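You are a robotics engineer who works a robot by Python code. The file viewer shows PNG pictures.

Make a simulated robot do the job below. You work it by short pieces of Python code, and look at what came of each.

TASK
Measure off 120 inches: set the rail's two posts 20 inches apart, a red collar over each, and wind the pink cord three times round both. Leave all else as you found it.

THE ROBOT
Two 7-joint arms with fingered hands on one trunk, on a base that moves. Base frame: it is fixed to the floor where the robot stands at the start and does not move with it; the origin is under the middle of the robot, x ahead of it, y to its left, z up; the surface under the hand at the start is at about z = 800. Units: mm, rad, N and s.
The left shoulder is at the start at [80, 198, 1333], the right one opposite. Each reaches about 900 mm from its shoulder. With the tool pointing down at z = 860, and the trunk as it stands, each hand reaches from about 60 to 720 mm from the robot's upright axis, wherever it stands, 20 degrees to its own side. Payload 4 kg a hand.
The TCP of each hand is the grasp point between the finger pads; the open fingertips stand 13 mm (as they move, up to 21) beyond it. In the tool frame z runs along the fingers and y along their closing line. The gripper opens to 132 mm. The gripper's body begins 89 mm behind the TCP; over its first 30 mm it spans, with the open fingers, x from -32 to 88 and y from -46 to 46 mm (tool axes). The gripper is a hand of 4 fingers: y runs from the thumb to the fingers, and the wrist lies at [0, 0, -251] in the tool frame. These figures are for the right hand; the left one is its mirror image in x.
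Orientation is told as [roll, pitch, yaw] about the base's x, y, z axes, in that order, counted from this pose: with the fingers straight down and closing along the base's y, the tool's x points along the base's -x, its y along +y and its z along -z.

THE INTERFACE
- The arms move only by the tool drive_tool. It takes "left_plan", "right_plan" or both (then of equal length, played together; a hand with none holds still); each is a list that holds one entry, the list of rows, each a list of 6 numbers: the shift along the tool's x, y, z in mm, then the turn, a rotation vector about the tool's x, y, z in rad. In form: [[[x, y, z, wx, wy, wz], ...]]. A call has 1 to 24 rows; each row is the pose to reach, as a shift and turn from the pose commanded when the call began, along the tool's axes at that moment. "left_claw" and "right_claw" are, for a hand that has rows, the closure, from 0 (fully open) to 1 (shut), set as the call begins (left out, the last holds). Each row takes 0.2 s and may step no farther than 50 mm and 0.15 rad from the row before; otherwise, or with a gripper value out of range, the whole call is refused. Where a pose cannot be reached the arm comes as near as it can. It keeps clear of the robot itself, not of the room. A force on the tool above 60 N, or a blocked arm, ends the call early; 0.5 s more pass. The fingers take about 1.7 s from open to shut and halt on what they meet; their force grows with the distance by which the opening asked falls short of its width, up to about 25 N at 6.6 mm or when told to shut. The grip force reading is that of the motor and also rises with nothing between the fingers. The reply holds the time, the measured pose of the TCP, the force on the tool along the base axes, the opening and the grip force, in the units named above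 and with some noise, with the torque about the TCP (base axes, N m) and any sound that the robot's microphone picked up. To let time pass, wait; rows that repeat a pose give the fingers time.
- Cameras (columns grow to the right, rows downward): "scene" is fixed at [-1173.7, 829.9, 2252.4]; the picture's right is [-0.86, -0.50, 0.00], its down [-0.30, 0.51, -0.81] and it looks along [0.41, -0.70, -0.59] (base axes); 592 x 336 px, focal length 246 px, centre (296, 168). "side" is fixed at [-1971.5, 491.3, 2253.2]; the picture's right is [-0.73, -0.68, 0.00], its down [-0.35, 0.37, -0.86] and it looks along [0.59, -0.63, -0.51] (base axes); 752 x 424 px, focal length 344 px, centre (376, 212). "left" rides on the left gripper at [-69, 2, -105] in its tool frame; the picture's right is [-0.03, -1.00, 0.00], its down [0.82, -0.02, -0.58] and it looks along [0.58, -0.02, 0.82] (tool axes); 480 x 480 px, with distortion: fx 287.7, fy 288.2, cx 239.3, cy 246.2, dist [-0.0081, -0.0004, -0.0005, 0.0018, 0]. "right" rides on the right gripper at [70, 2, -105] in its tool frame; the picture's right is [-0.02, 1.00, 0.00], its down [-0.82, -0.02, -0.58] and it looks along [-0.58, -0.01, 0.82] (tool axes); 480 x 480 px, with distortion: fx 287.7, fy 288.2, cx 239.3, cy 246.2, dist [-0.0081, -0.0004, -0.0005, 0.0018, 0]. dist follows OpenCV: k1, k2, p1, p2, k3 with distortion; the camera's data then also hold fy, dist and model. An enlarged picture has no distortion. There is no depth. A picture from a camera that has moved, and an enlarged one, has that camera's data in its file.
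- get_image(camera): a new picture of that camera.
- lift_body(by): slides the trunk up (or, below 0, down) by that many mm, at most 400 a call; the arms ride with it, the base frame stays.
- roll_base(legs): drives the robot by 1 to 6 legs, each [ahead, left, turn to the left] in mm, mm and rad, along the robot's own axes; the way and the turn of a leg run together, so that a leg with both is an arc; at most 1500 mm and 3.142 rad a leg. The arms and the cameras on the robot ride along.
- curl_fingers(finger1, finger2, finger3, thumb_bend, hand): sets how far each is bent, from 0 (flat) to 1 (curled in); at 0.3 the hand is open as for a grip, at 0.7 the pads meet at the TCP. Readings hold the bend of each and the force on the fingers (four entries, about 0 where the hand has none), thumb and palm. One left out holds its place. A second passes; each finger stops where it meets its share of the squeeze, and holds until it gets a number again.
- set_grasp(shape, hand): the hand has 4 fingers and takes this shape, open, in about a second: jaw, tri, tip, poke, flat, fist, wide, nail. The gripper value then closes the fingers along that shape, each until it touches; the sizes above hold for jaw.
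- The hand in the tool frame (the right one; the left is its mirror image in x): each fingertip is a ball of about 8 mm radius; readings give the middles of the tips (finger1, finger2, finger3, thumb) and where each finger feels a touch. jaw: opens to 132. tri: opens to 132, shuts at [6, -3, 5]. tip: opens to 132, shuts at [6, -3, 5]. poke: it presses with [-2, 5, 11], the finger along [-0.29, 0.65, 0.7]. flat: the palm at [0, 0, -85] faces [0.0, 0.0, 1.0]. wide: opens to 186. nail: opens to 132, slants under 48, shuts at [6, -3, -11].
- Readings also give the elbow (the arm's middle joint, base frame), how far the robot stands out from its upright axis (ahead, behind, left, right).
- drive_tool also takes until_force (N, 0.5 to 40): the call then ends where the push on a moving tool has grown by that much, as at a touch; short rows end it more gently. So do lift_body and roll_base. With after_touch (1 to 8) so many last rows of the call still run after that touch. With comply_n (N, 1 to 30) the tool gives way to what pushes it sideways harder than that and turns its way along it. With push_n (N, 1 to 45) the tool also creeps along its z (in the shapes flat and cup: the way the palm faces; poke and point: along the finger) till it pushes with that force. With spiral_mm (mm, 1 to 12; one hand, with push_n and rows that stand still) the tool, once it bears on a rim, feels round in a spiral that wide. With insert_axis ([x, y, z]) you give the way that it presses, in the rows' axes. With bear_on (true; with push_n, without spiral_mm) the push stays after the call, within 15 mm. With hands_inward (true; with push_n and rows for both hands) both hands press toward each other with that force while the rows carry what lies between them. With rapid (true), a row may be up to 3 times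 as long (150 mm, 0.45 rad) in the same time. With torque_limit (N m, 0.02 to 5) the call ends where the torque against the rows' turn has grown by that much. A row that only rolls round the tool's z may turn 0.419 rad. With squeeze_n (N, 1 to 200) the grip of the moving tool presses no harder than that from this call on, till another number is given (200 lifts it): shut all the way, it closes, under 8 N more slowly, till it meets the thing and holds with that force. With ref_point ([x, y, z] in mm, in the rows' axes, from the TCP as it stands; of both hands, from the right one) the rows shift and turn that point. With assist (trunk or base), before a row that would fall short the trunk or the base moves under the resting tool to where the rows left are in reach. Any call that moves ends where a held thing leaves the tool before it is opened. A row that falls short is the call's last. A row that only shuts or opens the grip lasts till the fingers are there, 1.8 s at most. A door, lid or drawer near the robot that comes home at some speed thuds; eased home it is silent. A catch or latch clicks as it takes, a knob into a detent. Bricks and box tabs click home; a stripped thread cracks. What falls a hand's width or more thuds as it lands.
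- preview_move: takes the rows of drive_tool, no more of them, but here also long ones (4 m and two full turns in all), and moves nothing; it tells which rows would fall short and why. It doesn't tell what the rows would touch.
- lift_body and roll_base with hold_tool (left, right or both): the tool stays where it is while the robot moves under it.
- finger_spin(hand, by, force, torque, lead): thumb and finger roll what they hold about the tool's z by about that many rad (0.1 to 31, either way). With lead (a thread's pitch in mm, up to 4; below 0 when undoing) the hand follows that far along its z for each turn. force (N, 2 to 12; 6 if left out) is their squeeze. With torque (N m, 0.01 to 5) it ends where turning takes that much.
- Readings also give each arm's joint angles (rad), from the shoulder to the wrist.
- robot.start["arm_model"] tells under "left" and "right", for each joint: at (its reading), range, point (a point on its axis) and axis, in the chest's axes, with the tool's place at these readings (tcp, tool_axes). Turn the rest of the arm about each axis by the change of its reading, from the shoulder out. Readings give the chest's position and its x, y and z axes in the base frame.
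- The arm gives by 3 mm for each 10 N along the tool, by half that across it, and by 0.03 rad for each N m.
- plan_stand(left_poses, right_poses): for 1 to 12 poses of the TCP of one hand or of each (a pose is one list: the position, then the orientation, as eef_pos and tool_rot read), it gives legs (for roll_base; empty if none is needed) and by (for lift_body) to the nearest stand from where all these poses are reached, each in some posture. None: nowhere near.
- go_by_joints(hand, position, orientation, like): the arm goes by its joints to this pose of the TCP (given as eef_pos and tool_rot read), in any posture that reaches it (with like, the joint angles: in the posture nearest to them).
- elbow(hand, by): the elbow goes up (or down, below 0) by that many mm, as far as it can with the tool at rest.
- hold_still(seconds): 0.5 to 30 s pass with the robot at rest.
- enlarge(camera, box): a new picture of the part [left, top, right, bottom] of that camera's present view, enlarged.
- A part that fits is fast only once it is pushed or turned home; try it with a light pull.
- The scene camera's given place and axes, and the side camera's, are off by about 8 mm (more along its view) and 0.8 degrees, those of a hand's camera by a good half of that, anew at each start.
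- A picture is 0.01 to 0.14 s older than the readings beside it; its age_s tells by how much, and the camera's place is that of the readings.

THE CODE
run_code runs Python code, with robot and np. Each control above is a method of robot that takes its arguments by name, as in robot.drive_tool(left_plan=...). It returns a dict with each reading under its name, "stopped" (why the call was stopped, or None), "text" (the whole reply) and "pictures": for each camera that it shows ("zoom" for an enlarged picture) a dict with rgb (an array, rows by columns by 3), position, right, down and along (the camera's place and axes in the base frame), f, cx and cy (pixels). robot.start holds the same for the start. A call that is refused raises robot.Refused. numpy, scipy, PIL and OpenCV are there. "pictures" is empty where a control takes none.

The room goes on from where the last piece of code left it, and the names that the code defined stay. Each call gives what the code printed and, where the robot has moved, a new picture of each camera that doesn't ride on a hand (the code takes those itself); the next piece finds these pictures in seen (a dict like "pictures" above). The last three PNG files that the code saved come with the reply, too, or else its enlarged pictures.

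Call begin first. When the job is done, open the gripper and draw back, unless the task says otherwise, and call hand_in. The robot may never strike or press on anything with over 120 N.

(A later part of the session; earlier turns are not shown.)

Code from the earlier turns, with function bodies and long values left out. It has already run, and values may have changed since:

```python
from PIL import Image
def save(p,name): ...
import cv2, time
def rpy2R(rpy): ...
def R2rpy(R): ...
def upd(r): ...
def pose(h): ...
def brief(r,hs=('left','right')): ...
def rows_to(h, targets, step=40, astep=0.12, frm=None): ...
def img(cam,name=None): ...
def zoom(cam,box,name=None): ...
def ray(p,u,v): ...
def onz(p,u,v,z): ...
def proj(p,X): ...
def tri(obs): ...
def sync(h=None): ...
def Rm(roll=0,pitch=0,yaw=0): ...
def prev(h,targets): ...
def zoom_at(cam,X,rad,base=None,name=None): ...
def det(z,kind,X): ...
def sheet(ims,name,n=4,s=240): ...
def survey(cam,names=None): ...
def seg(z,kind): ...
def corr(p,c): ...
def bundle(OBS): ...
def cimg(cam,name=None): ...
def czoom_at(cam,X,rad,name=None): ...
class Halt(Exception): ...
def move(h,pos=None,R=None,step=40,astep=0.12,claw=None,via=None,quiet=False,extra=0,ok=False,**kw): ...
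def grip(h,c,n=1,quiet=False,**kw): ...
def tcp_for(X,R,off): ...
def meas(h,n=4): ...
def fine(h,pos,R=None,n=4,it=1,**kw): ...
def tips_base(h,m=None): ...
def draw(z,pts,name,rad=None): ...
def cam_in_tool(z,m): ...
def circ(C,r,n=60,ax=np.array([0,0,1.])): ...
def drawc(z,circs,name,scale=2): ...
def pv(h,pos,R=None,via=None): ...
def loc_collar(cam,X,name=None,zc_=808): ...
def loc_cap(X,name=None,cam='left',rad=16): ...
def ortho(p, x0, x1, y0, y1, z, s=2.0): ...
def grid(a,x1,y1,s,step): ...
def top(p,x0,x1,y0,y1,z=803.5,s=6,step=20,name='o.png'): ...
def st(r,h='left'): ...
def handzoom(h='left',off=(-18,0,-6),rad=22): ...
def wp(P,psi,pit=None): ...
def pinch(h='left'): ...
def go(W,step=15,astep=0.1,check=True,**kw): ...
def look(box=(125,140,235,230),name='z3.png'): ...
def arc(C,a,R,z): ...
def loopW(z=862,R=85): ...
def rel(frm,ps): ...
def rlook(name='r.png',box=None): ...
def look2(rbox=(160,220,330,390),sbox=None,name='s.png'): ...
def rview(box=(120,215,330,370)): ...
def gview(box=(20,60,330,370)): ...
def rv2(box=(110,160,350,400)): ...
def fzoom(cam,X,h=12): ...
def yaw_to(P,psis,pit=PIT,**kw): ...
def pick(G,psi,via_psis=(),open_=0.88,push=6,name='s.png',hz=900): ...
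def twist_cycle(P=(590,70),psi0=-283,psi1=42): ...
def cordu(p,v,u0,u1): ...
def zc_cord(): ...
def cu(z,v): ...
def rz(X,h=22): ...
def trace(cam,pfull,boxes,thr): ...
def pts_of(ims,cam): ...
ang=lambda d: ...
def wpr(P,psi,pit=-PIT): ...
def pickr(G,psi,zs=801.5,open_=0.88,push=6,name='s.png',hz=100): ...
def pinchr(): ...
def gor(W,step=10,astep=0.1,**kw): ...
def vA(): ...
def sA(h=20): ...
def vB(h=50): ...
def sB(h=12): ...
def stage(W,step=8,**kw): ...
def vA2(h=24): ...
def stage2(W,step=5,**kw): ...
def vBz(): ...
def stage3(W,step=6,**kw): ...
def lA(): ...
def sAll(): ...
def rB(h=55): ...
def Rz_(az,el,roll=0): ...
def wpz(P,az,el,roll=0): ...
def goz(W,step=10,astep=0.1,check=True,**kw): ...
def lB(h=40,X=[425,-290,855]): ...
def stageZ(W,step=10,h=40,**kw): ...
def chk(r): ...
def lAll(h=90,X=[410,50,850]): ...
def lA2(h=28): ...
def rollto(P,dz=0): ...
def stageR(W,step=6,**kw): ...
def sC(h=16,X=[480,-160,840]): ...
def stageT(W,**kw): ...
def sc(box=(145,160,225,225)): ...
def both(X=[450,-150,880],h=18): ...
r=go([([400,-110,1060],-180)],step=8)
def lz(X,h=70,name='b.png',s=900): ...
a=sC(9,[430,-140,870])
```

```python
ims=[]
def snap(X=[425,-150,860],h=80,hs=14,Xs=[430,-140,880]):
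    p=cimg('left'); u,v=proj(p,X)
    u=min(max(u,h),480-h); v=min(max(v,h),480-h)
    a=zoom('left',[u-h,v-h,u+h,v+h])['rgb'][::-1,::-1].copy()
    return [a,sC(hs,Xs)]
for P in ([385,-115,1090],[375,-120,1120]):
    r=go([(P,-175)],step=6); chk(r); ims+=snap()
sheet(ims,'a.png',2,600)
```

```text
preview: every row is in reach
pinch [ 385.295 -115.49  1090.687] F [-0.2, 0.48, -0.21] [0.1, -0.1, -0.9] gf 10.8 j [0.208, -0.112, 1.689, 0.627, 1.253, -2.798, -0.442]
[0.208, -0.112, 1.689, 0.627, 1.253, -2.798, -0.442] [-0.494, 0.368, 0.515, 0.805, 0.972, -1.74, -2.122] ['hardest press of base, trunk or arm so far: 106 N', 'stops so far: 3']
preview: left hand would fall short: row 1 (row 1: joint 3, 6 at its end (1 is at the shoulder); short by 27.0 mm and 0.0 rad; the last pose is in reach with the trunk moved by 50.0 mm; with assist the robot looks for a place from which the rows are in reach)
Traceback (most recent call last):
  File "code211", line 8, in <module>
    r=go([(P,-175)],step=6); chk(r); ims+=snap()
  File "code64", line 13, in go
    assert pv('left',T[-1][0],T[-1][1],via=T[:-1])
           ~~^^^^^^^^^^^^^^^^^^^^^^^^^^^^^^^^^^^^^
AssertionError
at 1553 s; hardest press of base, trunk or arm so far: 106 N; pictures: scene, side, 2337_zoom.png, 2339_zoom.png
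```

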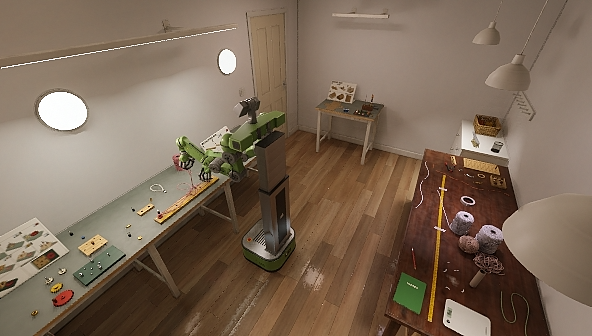

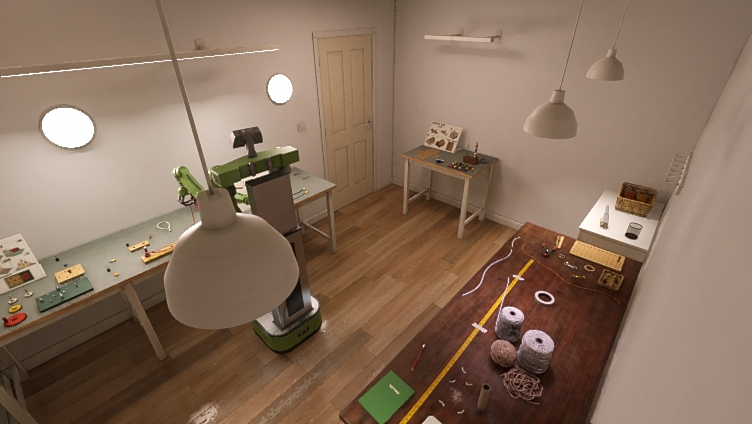

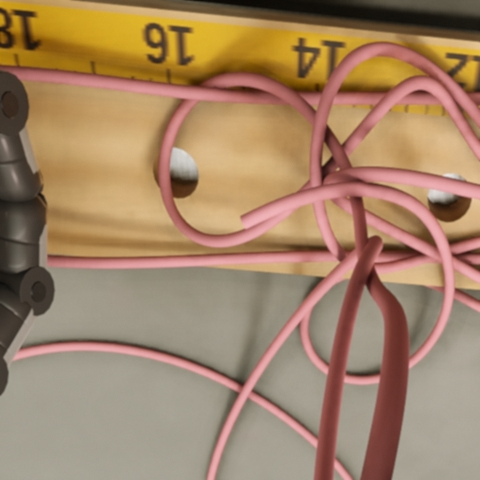

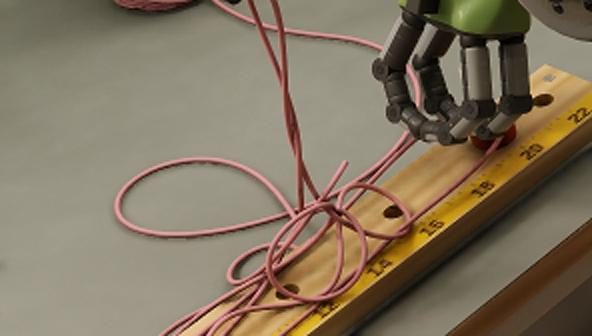

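```python
ims=[]
for i in range(2):
    r=upd(robot.lift_body(by=35,hold_tool='right')); sync(); print(r['stopped'],r['left_eef_pos'],r['right_eef_pos'],r['chest position']); chk(r)
    ims+=snap(h=70)
sheet(ims,'a.png',2,600)
```

```text
None [402.7, -113.4, 1122.0] [414.3, -234.8, 858.7] [-125.4, -399.0, 1349.8]
[0.209, -0.11, 1.688, 0.627, 1.257, -2.801, -0.44] [-0.492, 0.407, 0.429, 0.752, 0.93, -1.623, -2.215] ['hardest press of base, trunk or arm so far: 106 N', 'stops so far: 3']
None [403.3, -113.7, 1156.5] [414.1, -235.5, 858.4] [-124.7, -399.0, 1384.7]
[0.208, -0.112, 1.684, 0.632, 1.26, -2.805, -0.435] [-0.492, 0.456, 0.353, 0.667, 0.892, -1.492, -2.318] ['hardest press of base, trunk or arm so far: 106 N', 'stops so far: 3']
at 1556 s; hardest press of base, trunk or arm so far: 106 N; pictures: scene, side, a.png
```

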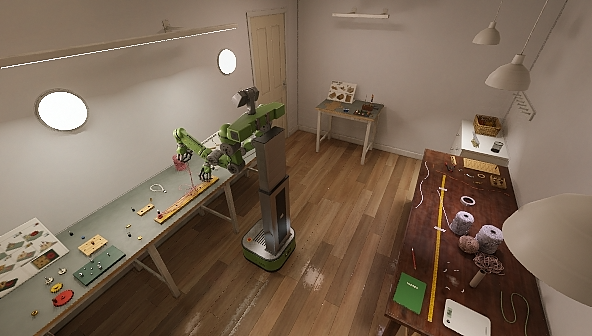

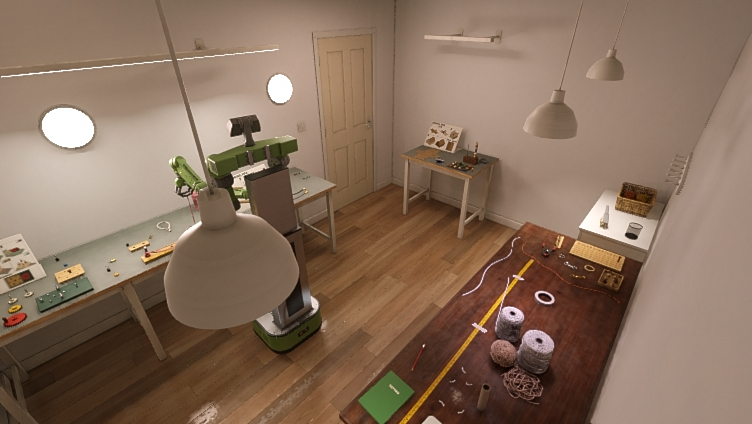

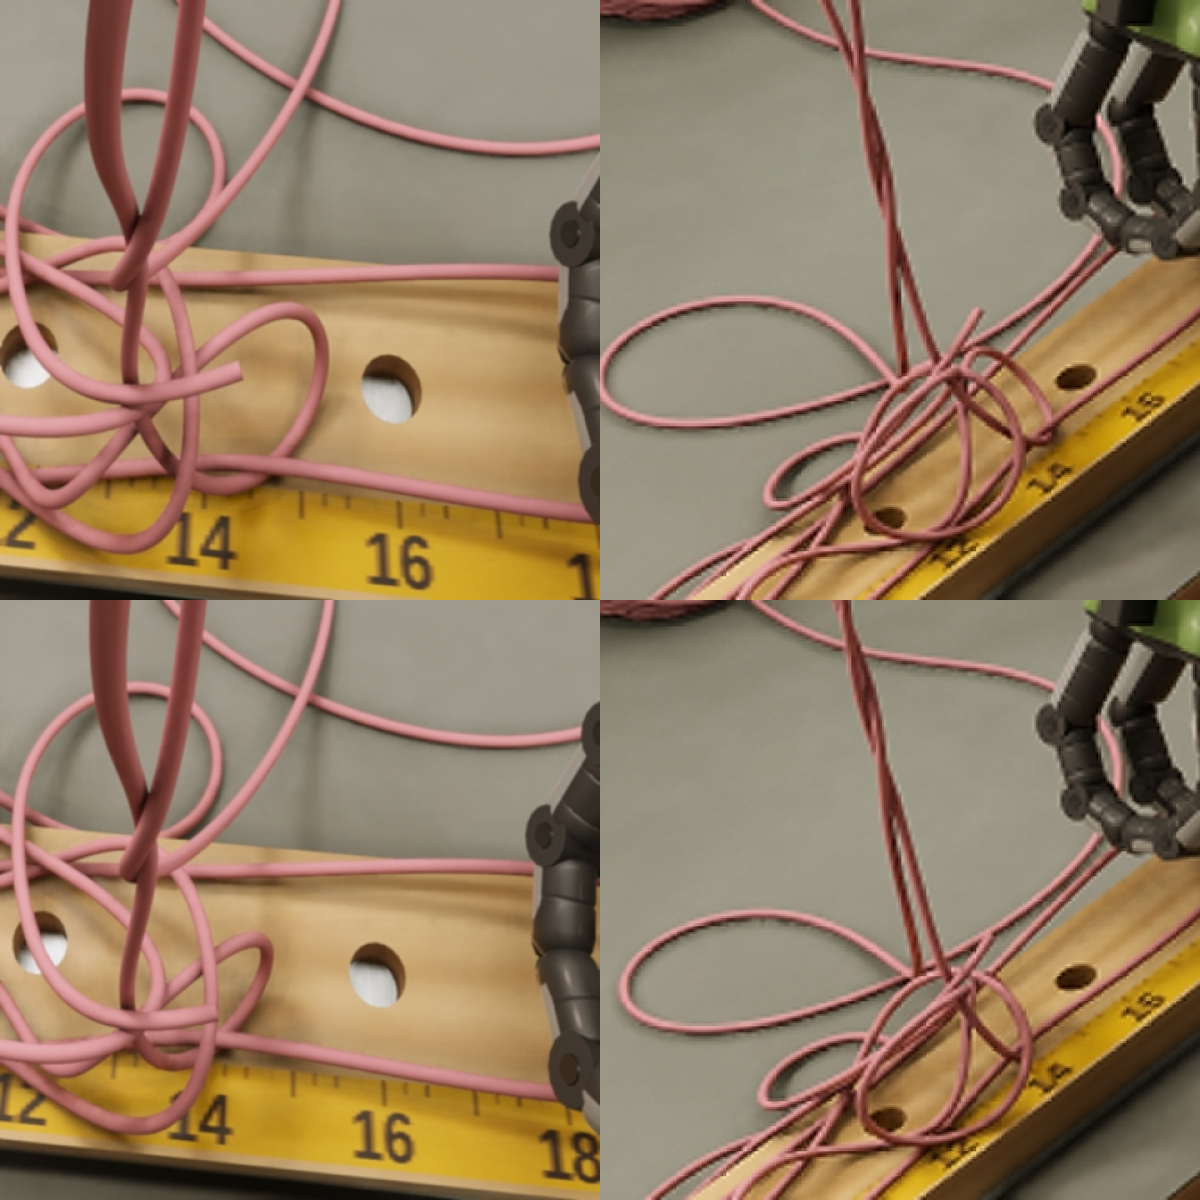

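```python
z1=lz([410,-40,840],130,'b.png',1000)
a=sC(20,[420,-20,860]); Image.fromarray(cv2.resize(a,(900,900),interpolation=cv2.INTER_CUBIC)).save('a.png')
z2=lz([400,-110,850],50,'c.png',800)
```

```text
at 1556 s; hardest press of base, trunk or arm so far: 106 N; pictures: b.png, a.png, c.png
```

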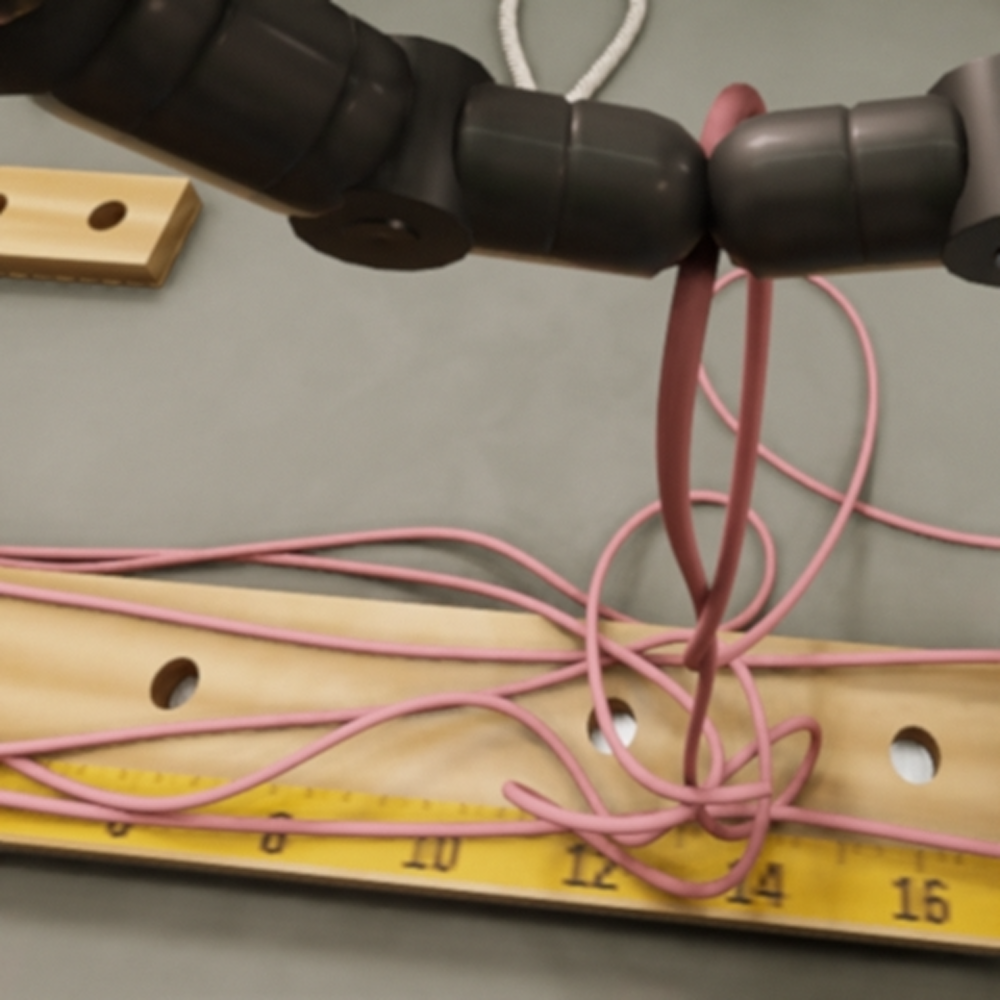

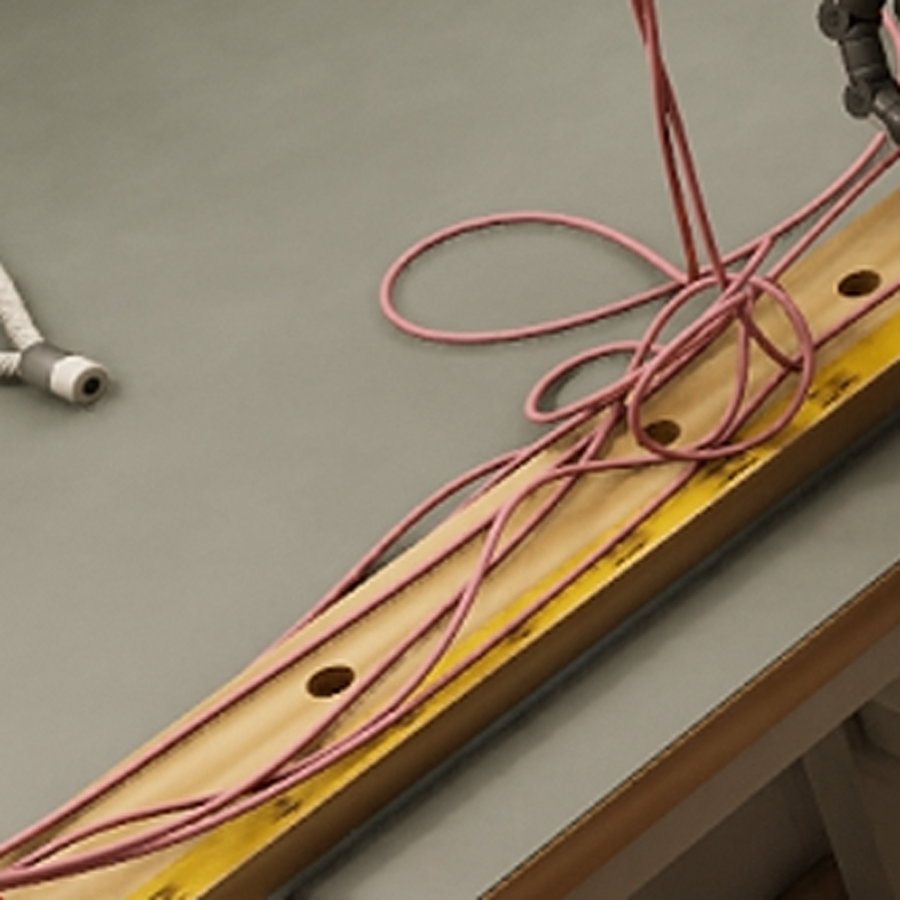

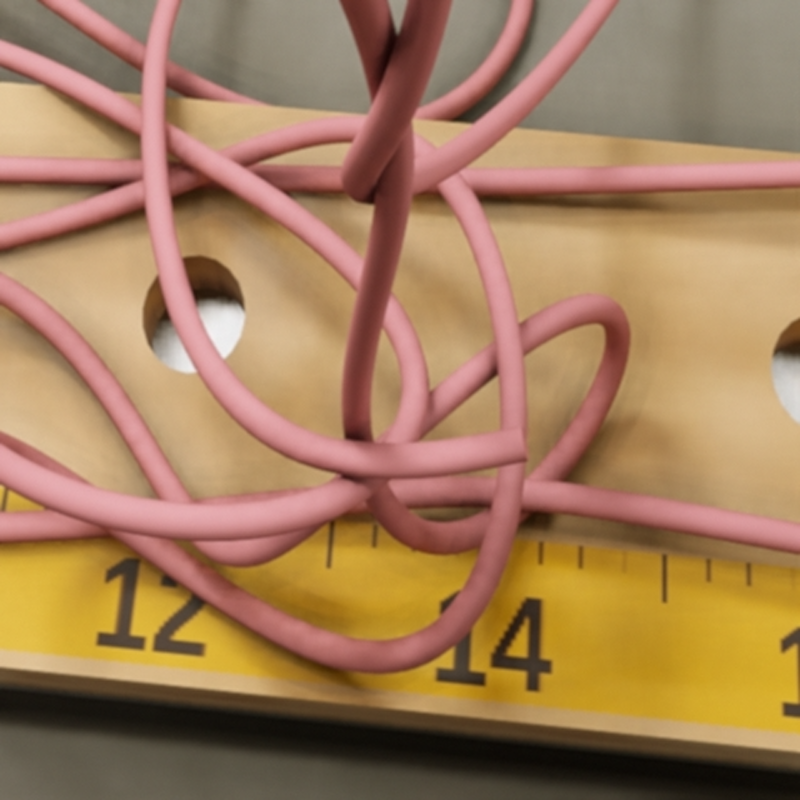

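```python
print(robot.start['arm_model']['left'])
for P,psi in [([385,-113,1157],-120),([385,-113,1157],-60),([385,-113,1157],0),([370,-20,1150],-175),([370,-20,1150],-90),([370,-20,1150],0),([370,-20,1150],40)]:
    T=wp(P,psi); mid=wp((np.array(P)+pinch())/2,(psi-175)/2)
    print(P,psi); pv('left',*T,via=[mid])
```

```text
{'at': [0.08168, -0.77789, 1.65998, 1.17984, 1.29503, -2.86007, 2.78415], 'range': [[-1.8675, 1.8675], [-1.15192, 2.16421], [-0.45379, 1.65806], [0.03491, 2.56563], [-2.86234, 2.86234], [-2.86234, 2.86234], [-3.00197, 3.00197]], 'point': [[78.4, 197.2, 100.3], [78.5, 197.2, 0.3], [-38.9, 187.6, -119.5], [113.3, 200.1, -198.2], [216.0, 208.5, -183.8], [398.2, 223.4, -85.7], [398.5, 223.4, -155.7]], 'axis': [[-0.0011, -0.0002, 1.0], [0.0817, -0.9967, -0.0001], [0.0817, -0.9967, -0.0001], [0.0817, -0.9967, -0.0001], [-0.8783, -0.0719, -0.4727], [-0.8126, -0.3031, 0.4978], [-0.0029, -0.0001, 1.0]], 'slides': [False, False, False, False, False, False, False], 'tcp': [399.0, 223.5, -337.1], 'tool_axes': [[-1.0, -0.0002, -0.0029], [-0.0002, 1.0, 0.0001], [0.0029, 0.0001, -1.0]]}
[385, -113, 1157] -120
preview: left hand would fall short: row 2 (row 2: joint 3, 6 at its end (1 is at the shoulder); short by 3.0 mm and 0.052 rad; no clear posture reaches the last pose from here; it does with the base -71.0 mm ahead and 71.0 to the left; it does with the tool turned by [0.244, 0.07, 0.035] rad about the base axes; with assist the robot looks for a place from which the rows are in reach)
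[385, -113, 1157] -60
preview: left hand would fall short: row 1, 2 (row 1: joint 3, 6 at its end (1 is at the shoulder); short by 4.0 mm and 0.122 rad; no clear posture reaches the last pose from here; it does with the base -71.0 mm ahead and 71.0 to the left; it does with the tool turned by [0.122, -0.227, -0.035] rad about the base axes; with assist the robot looks for a place from which the rows are in reach)
[385, -113, 1157] 0
preview: left hand would fall short: row 1, 2 (row 1: joint 3, 6 at its end (1 is at the shoulder); short by 16.0 mm and 0.908 rad; no clear posture reaches the last pose from here; it does with the base -100.0 mm ahead and 0.0 to the left; it does with the tool turned by [0.367, -0.367, -0.052] rad about the base axes; with assist the robot looks for a place from which the rows are in reach)
[370, -20, 1150] -175
preview: every row is in reach
[370, -20, 1150] -90
preview: every row is in reach
[370, -20, 1150] 0
preview: left hand would fall short: row 1, 2 (row 1: joint 3, 6 at its end (1 is at the shoulder); short by 29.0 mm and 0.628 rad; no clear posture reaches the last pose from here; it does with the base -100.0 mm ahead and 0.0 to the left; it does with the tool turned by [0.524, 0.0, -0.087] rad about the base axes; with assist the robot looks for a place from which the rows are in reach)
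[370, -20, 1150] 40
preview: left hand would fall short: row 1, 2 (row 1: joint 3, 6 at its end (1 is at the shoulder); short by 42.0 mm and 1.117 rad; no clear posture reaches the last pose from here; it does with the base -100.0 mm ahead and 0.0 to the left; it does with the tool turned by [0.332, -0.401, 0.0] rad about the base axes; with assist the robot looks for a place from which the rows are in reach)
at 1556 s; hardest press of base, trunk or arm so far: 106 N; pictures: scene, side
```

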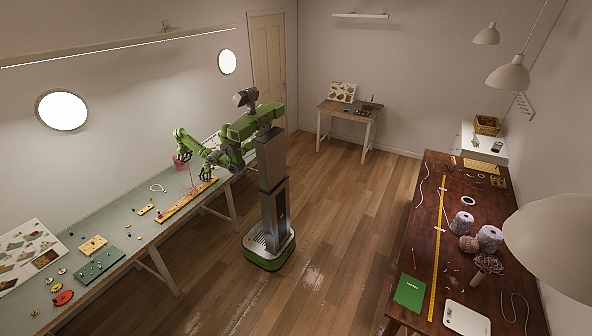

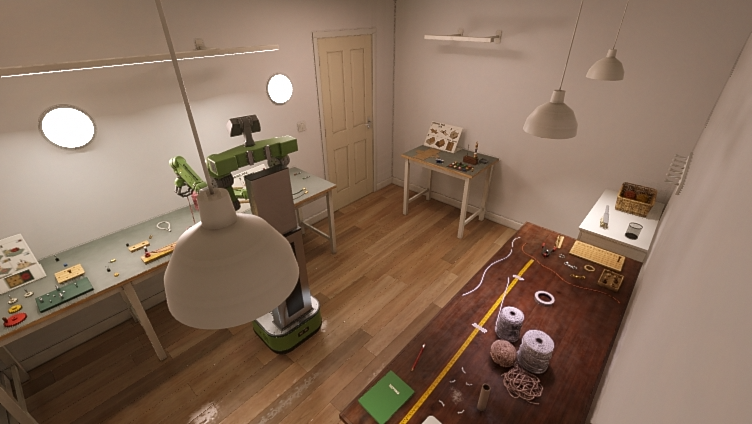

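```python
ims=[]
for P,psi in (([375,-30,1145],-150),([370,40,1105],-120)):
    r=go([(P,psi)],step=8,astep=0.06); chk(r); ims+=[lAll(90,[410,-100,850]),sC(14,[420,-90,890])]
sheet(ims,'a.png',2,600)
```

```text
preview: every row is in reach
pinch [ 375.359  -30.277 1145.968] F [0.1, 0.07, -0.01] [-0.4, 0.0, -0.4] gf 11.3 j [0.389, -0.056, 1.614, 0.613, 1.115, -2.688, -0.305]
[0.389, -0.056, 1.614, 0.613, 1.115, -2.688, -0.305] [-0.492, 0.454, 0.354, 0.668, 0.892, -1.494, -2.318] ['hardest press of base, trunk or arm so far: 106 N', 'stops so far: 3']
preview: every row is in reach
pinch [ 369.609   39.437 1105.33 ] F [0.01, -0.34, -0.6] [-0.2, 0.4, -0.3] gf 11.5 j [0.511, 0.035, 1.442, 0.613, 0.92, -2.525, -0.063]
[0.511, 0.035, 1.442, 0.613, 0.92, -2.525, -0.063] [-0.49, 0.445, 0.368, 0.677, 0.897, -1.508, -2.307] ['hardest press of base, trunk or arm so far: 106 N', 'stops so far: 3']
at 1562 s; hardest press of base, trunk or arm so far: 106 N; pictures: scene, side, a.png
```

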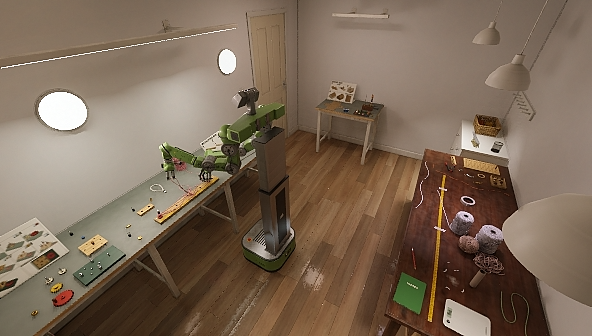

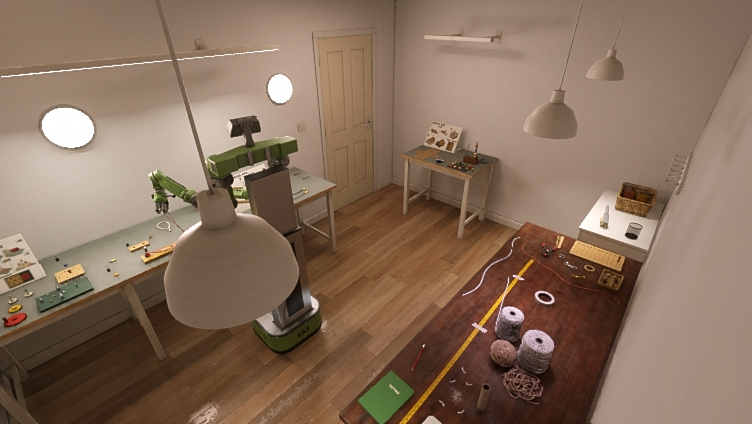

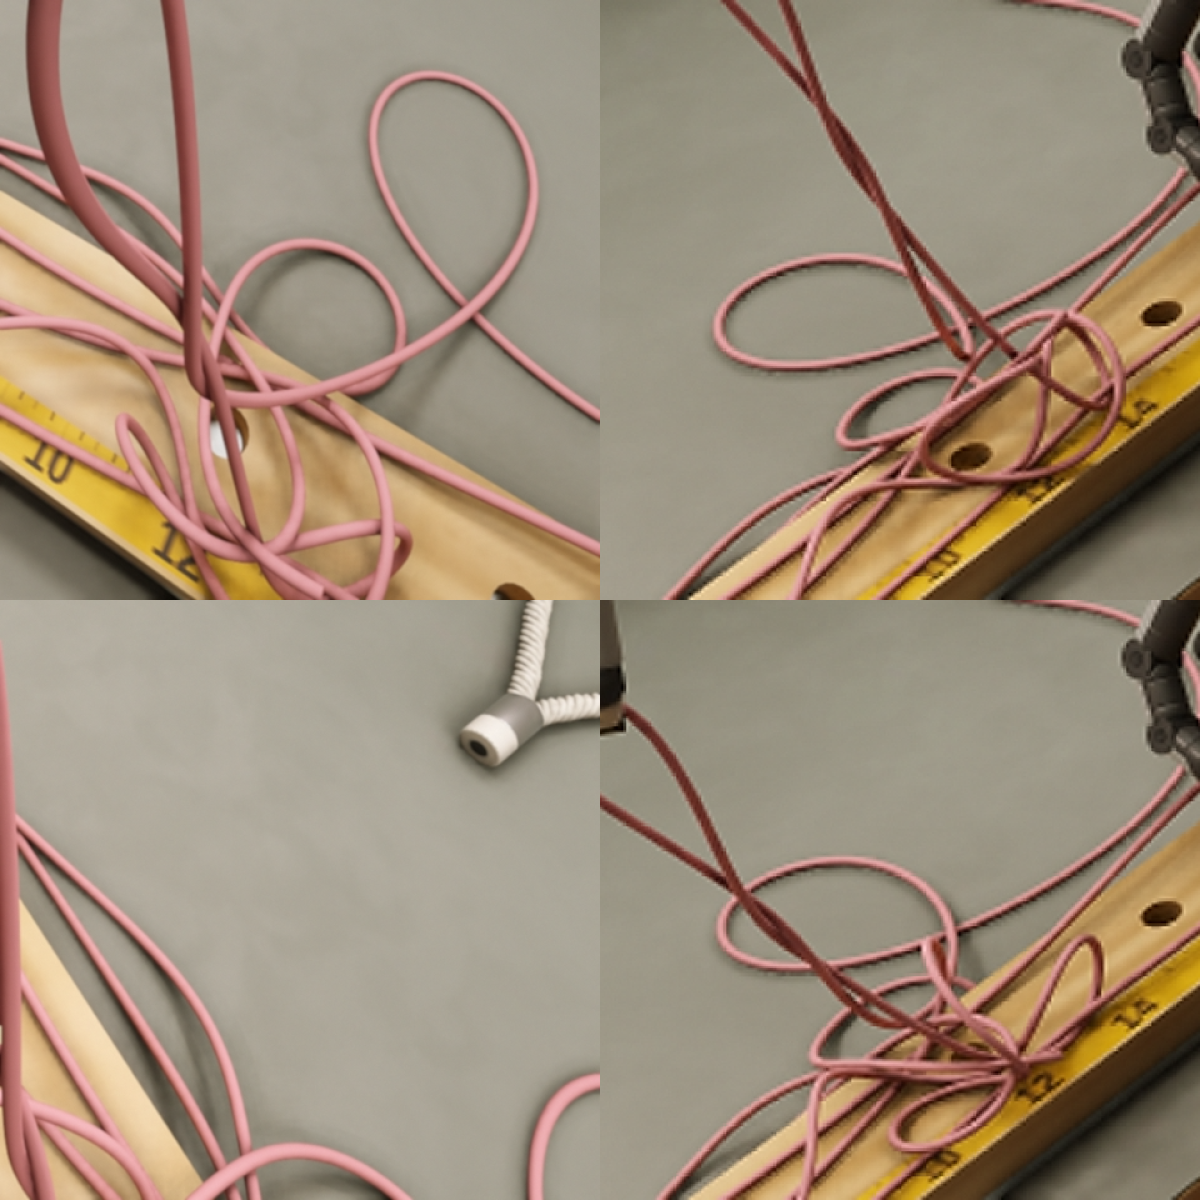

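```python
a=sC(8,[400,-100,850]); b=fzoom('side',[400,-100,850],9)
Image.fromarray(np.hstack([cv2.resize(a,(800,800),interpolation=cv2.INTER_CUBIC),cv2.resize(b,(800,800),interpolation=cv2.INTER_CUBIC)])).save('a.png')
L=cimg('left'); R_=cimg('right')
Image.fromarray(cv2.resize(np.hstack([L['rgb'][::-1,::-1],R_['rgb'][::-1,::-1]]),None,fx=1.6,fy=1.6,interpolation=cv2.INTER_CUBIC)).save('b.png')
```

```text
at 1562 s; hardest press of base, trunk or arm so far: 106 N; pictures: a.png, b.png
```

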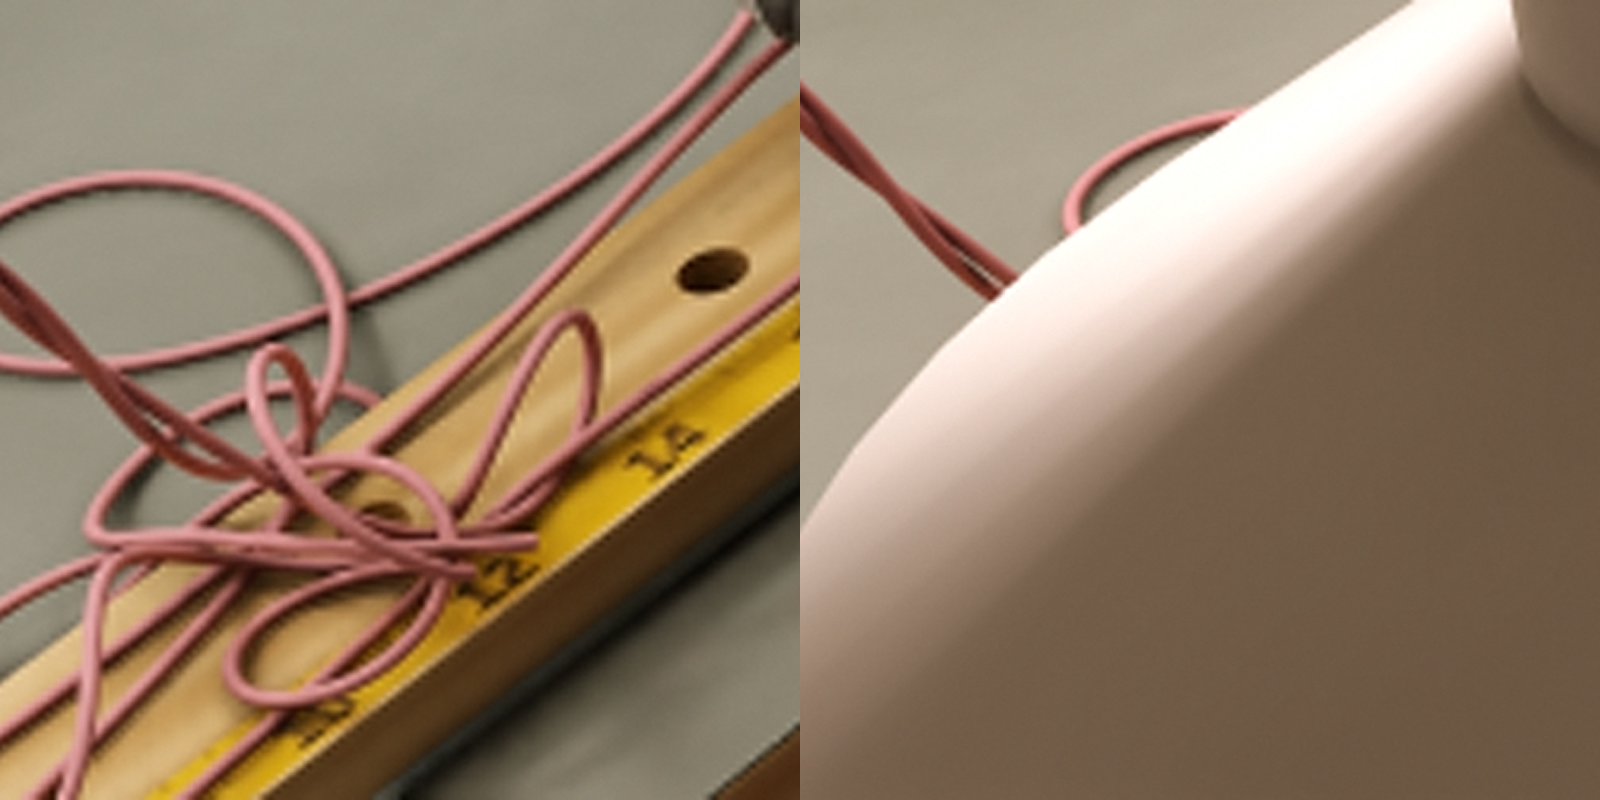

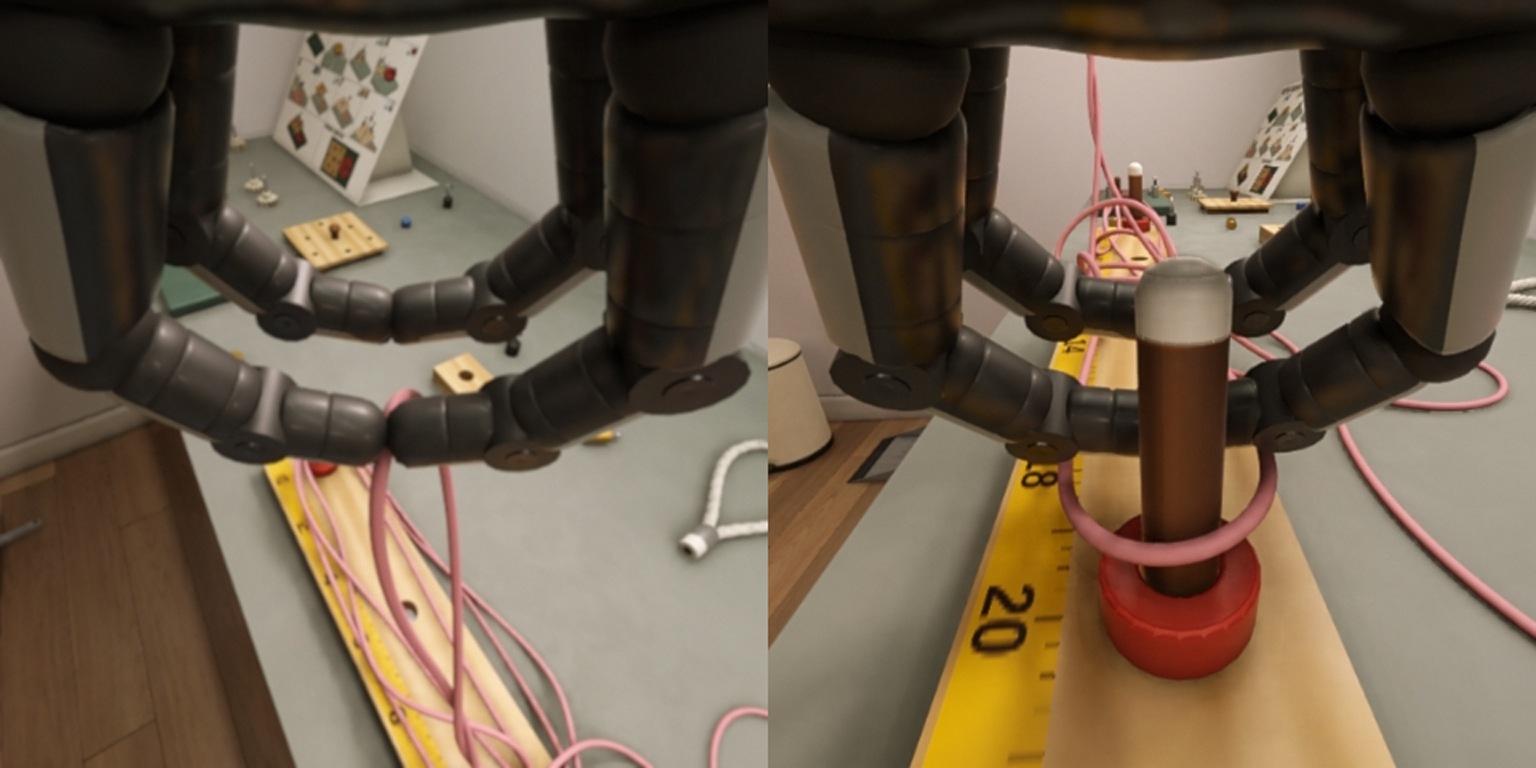

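```python
ims=[]
for z in (870,900):
    r=gor([([413,-250,z],90,-0.5)],step=5); ims+=[cimg('right')['rgb'][::-1,::-1].copy(),sB(10)]
chk(r)
sheet(ims,'a.png',2,600)
```

```text
preview: every row is in reach
pinchr [ 413.399 -246.653  869.004] F [0.2, -0.22, 0.22] gf 7.9 j [-0.501, 0.422, 0.414, 0.702, 0.908, -1.557, -2.257]
preview: every row is in reach
pinchr [ 413.536 -247.053  900.204] F [0.16, 0.0, -0.05] gf 8.6 j [-0.501, 0.38, 0.499, 0.745, 0.941, -1.658, -2.178]
[0.511, 0.035, 1.442, 0.613, 0.92, -2.525, -0.065] [-0.501, 0.38, 0.499, 0.745, 0.941, -1.658, -2.178] ['hardest press of base, trunk or arm so far: 106 N', 'stops so far: 3']
at 1565 s; hardest press of base, trunk or arm so far: 106 N; pictures: scene, side, a.png
```

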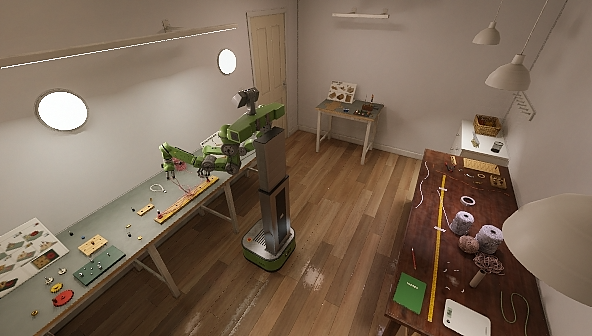

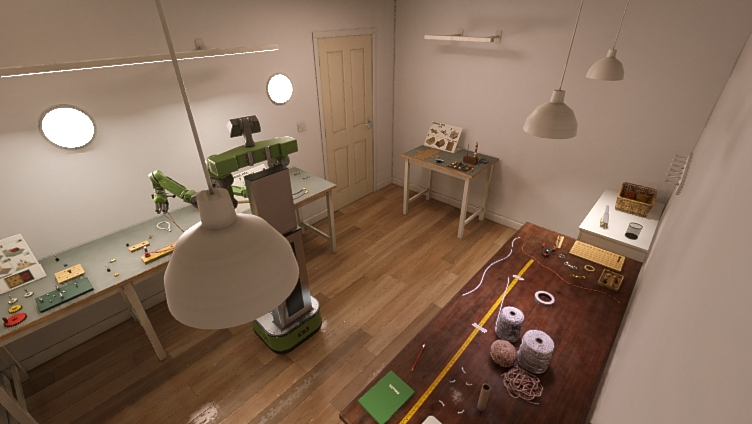

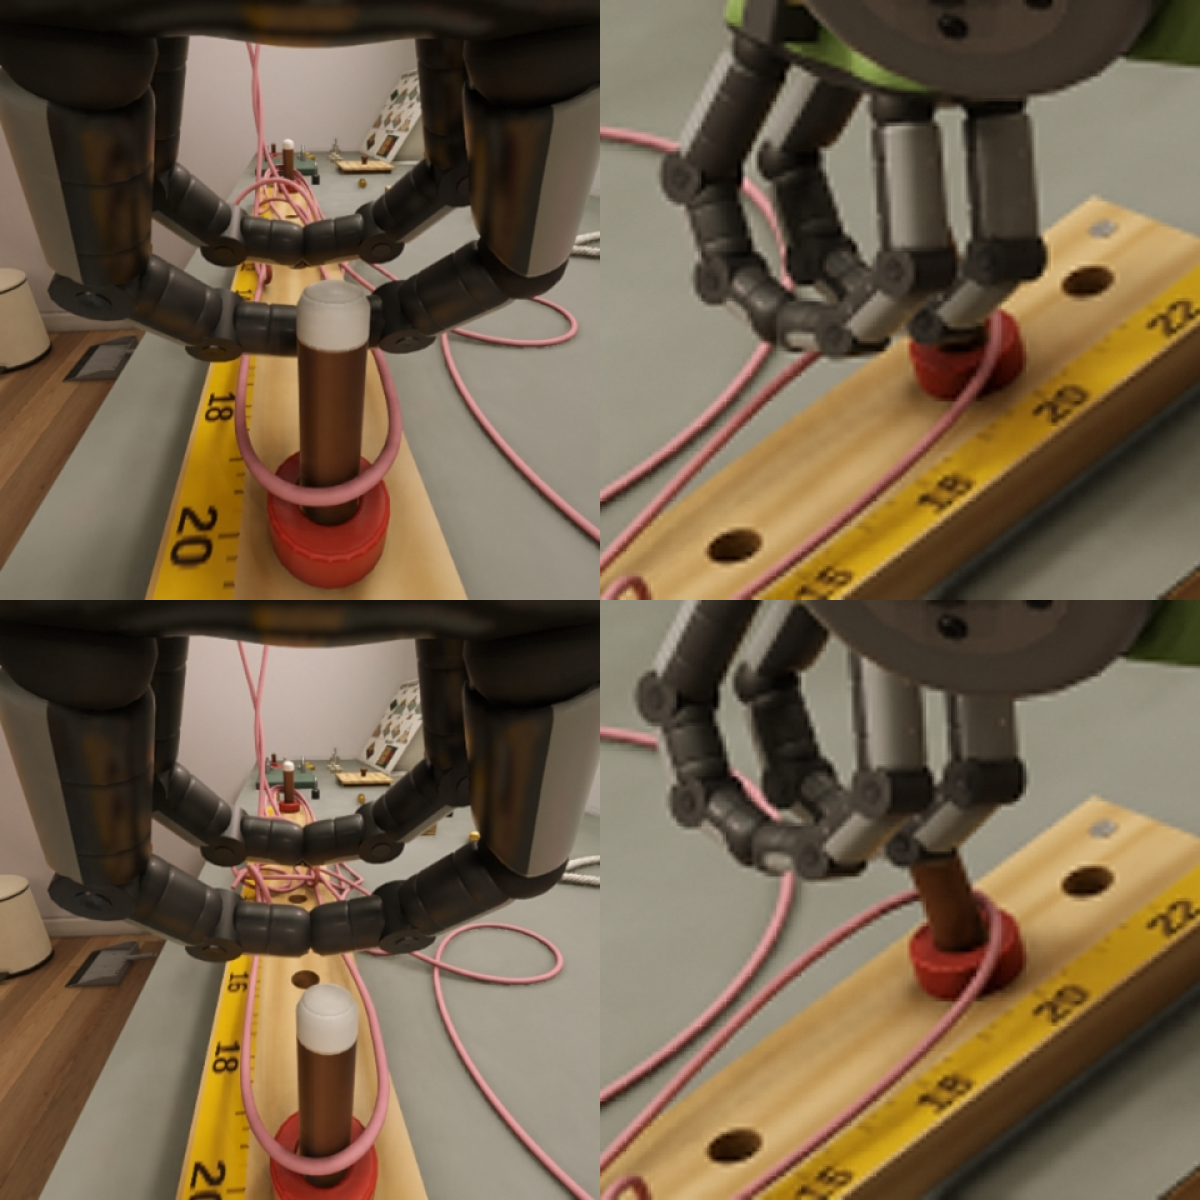

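```python
r=gor([([410,-230,950],90,-0.4)],step=15)
grip('right',0.2,n=8,quiet=True)
r=gor([([400,-165,950],90,-0.2)],step=15); chk(r); print(r['left_elbow'],r['right_elbow'])
def rz(X,h=70,name='b.png',s=900):
    p=cimg('right'); u,v=proj(p,X)
    u=min(max(u,h),480-h); v=min(max(v,h),480-h)
    z=zoom('right',[u-h,v-h,u+h,v+h]); a=z['rgb'][::-1,::-1].copy()
    Image.fromarray(cv2.resize(a,(s,s),interpolation=cv2.INTER_CUBIC)).save(name); return z
zr1=rz([410,-90,850],100,'a.png',1000)
```

```text
preview: every row is in reach
pinchr [ 409.471 -227.589  949.502] F [-0.31, -0.16, 0.21] gf 8.0 j [-0.571, 0.436, 0.586, 0.705, 0.909, -1.82, -1.988]
preview: every row is in reach
pinchr [ 398.985 -162.627  948.445] F [-0.02, 0.28, 0.08] gf 0.1 j [-0.74, 0.866, 0.283, 0.407, 0.667, -1.703, -1.901]
[0.51, 0.031, 1.443, 0.613, 0.92, -2.525, -0.061] [-0.74, 0.866, 0.283, 0.407, 0.667, -1.703, -1.901] ['hardest press of base, trunk or arm so far: 106 N', 'stops so far: 3']
[106.6, -119.2, 1228.5] [168.9, -403.6, 1239.0]
at 1571 s; hardest press of base, trunk or arm so far: 106 N; pictures: scene, side, a.png
```

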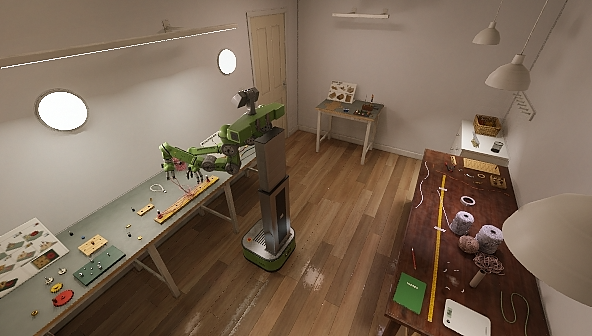

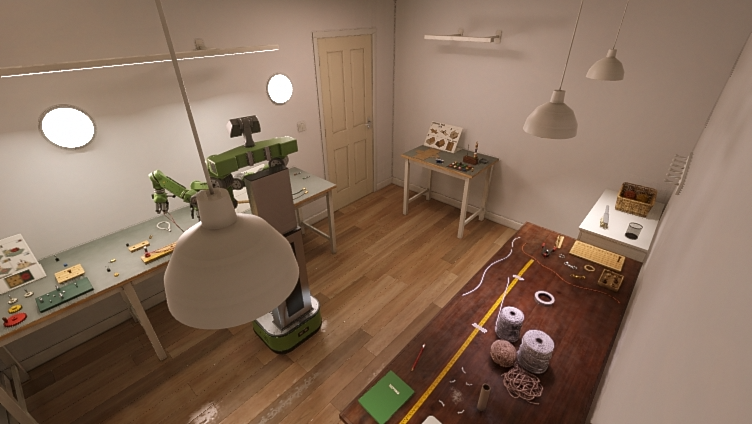

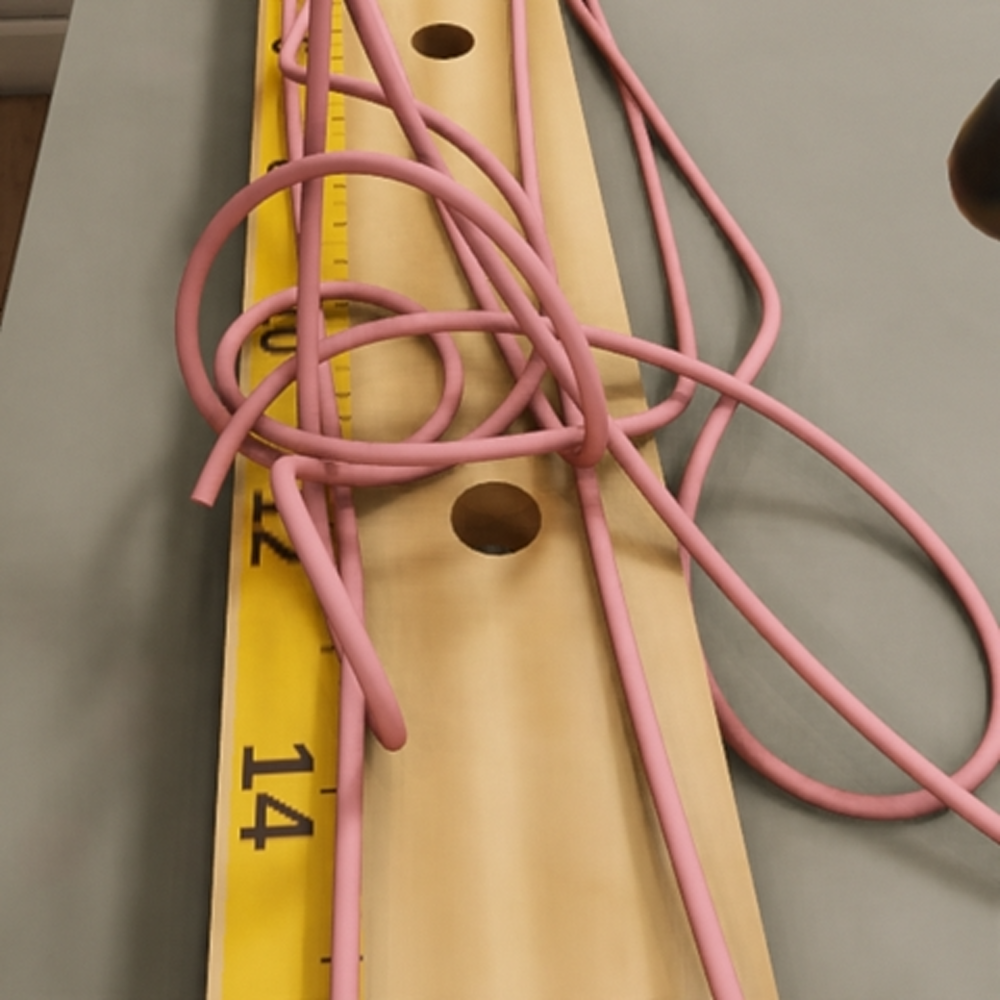

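```python
r=upd(robot.roll_base(legs=[[0,110,0]],hold_tool='both')); sync(); print(r['stopped'],r['robot x, y, heading'],pinch(),pinchr()); chk(r)
r=gor([([440,-140,950],115,-0.1)],step=15); chk(r)
zr2=rz([410,-90,850],100,'a.png',1000)
r=gor([([350,-135,950],55,-0.1)],step=15); chk(r)
zr3=rz([410,-90,850],100,'b.png',1000)
```

```text
None [-128.3, -292.4, -0.003] [ 370.223   37.838 1107.305] [ 399.775 -163.728  949.626]
[0.279, -0.216, 1.688, 0.607, 0.922, -2.567, 0.187] [-0.586, 0.372, 0.707, 0.67, 0.829, -2.0, -1.878] ['hardest press of base, trunk or arm so far: 106 N', 'stops so far: 3']
preview: every row is in reach
pinchr [ 439.438 -139.84   949.194] F [0.08, 0.06, 0.19] gf 0.0 j [-0.616, 0.813, 0.328, 0.447, 0.71, -1.908, -2.353]
[0.279, -0.216, 1.689, 0.607, 0.923, -2.567, 0.187] [-0.616, 0.813, 0.328, 0.447, 0.71, -1.908, -2.353] ['hardest press of base, trunk or arm so far: 106 N', 'stops so far: 3']
preview: every row is in reach
pinchr [ 350.614 -134.695  948.794] F [0.01, 0.01, -0.27] gf 0.1 j [-0.731, 0.297, 0.852, 0.583, 0.679, -1.998, -1.141]
[0.279, -0.213, 1.686, 0.606, 0.922, -2.567, 0.185] [-0.731, 0.297, 0.852, 0.583, 0.679, -1.998, -1.141] ['hardest press of base, trunk or arm so far: 106 N', 'stops so far: 3']
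at 1578 s; hardest press of base, trunk or arm so far: 106 N; pictures: scene, side, a.png, b.png
```

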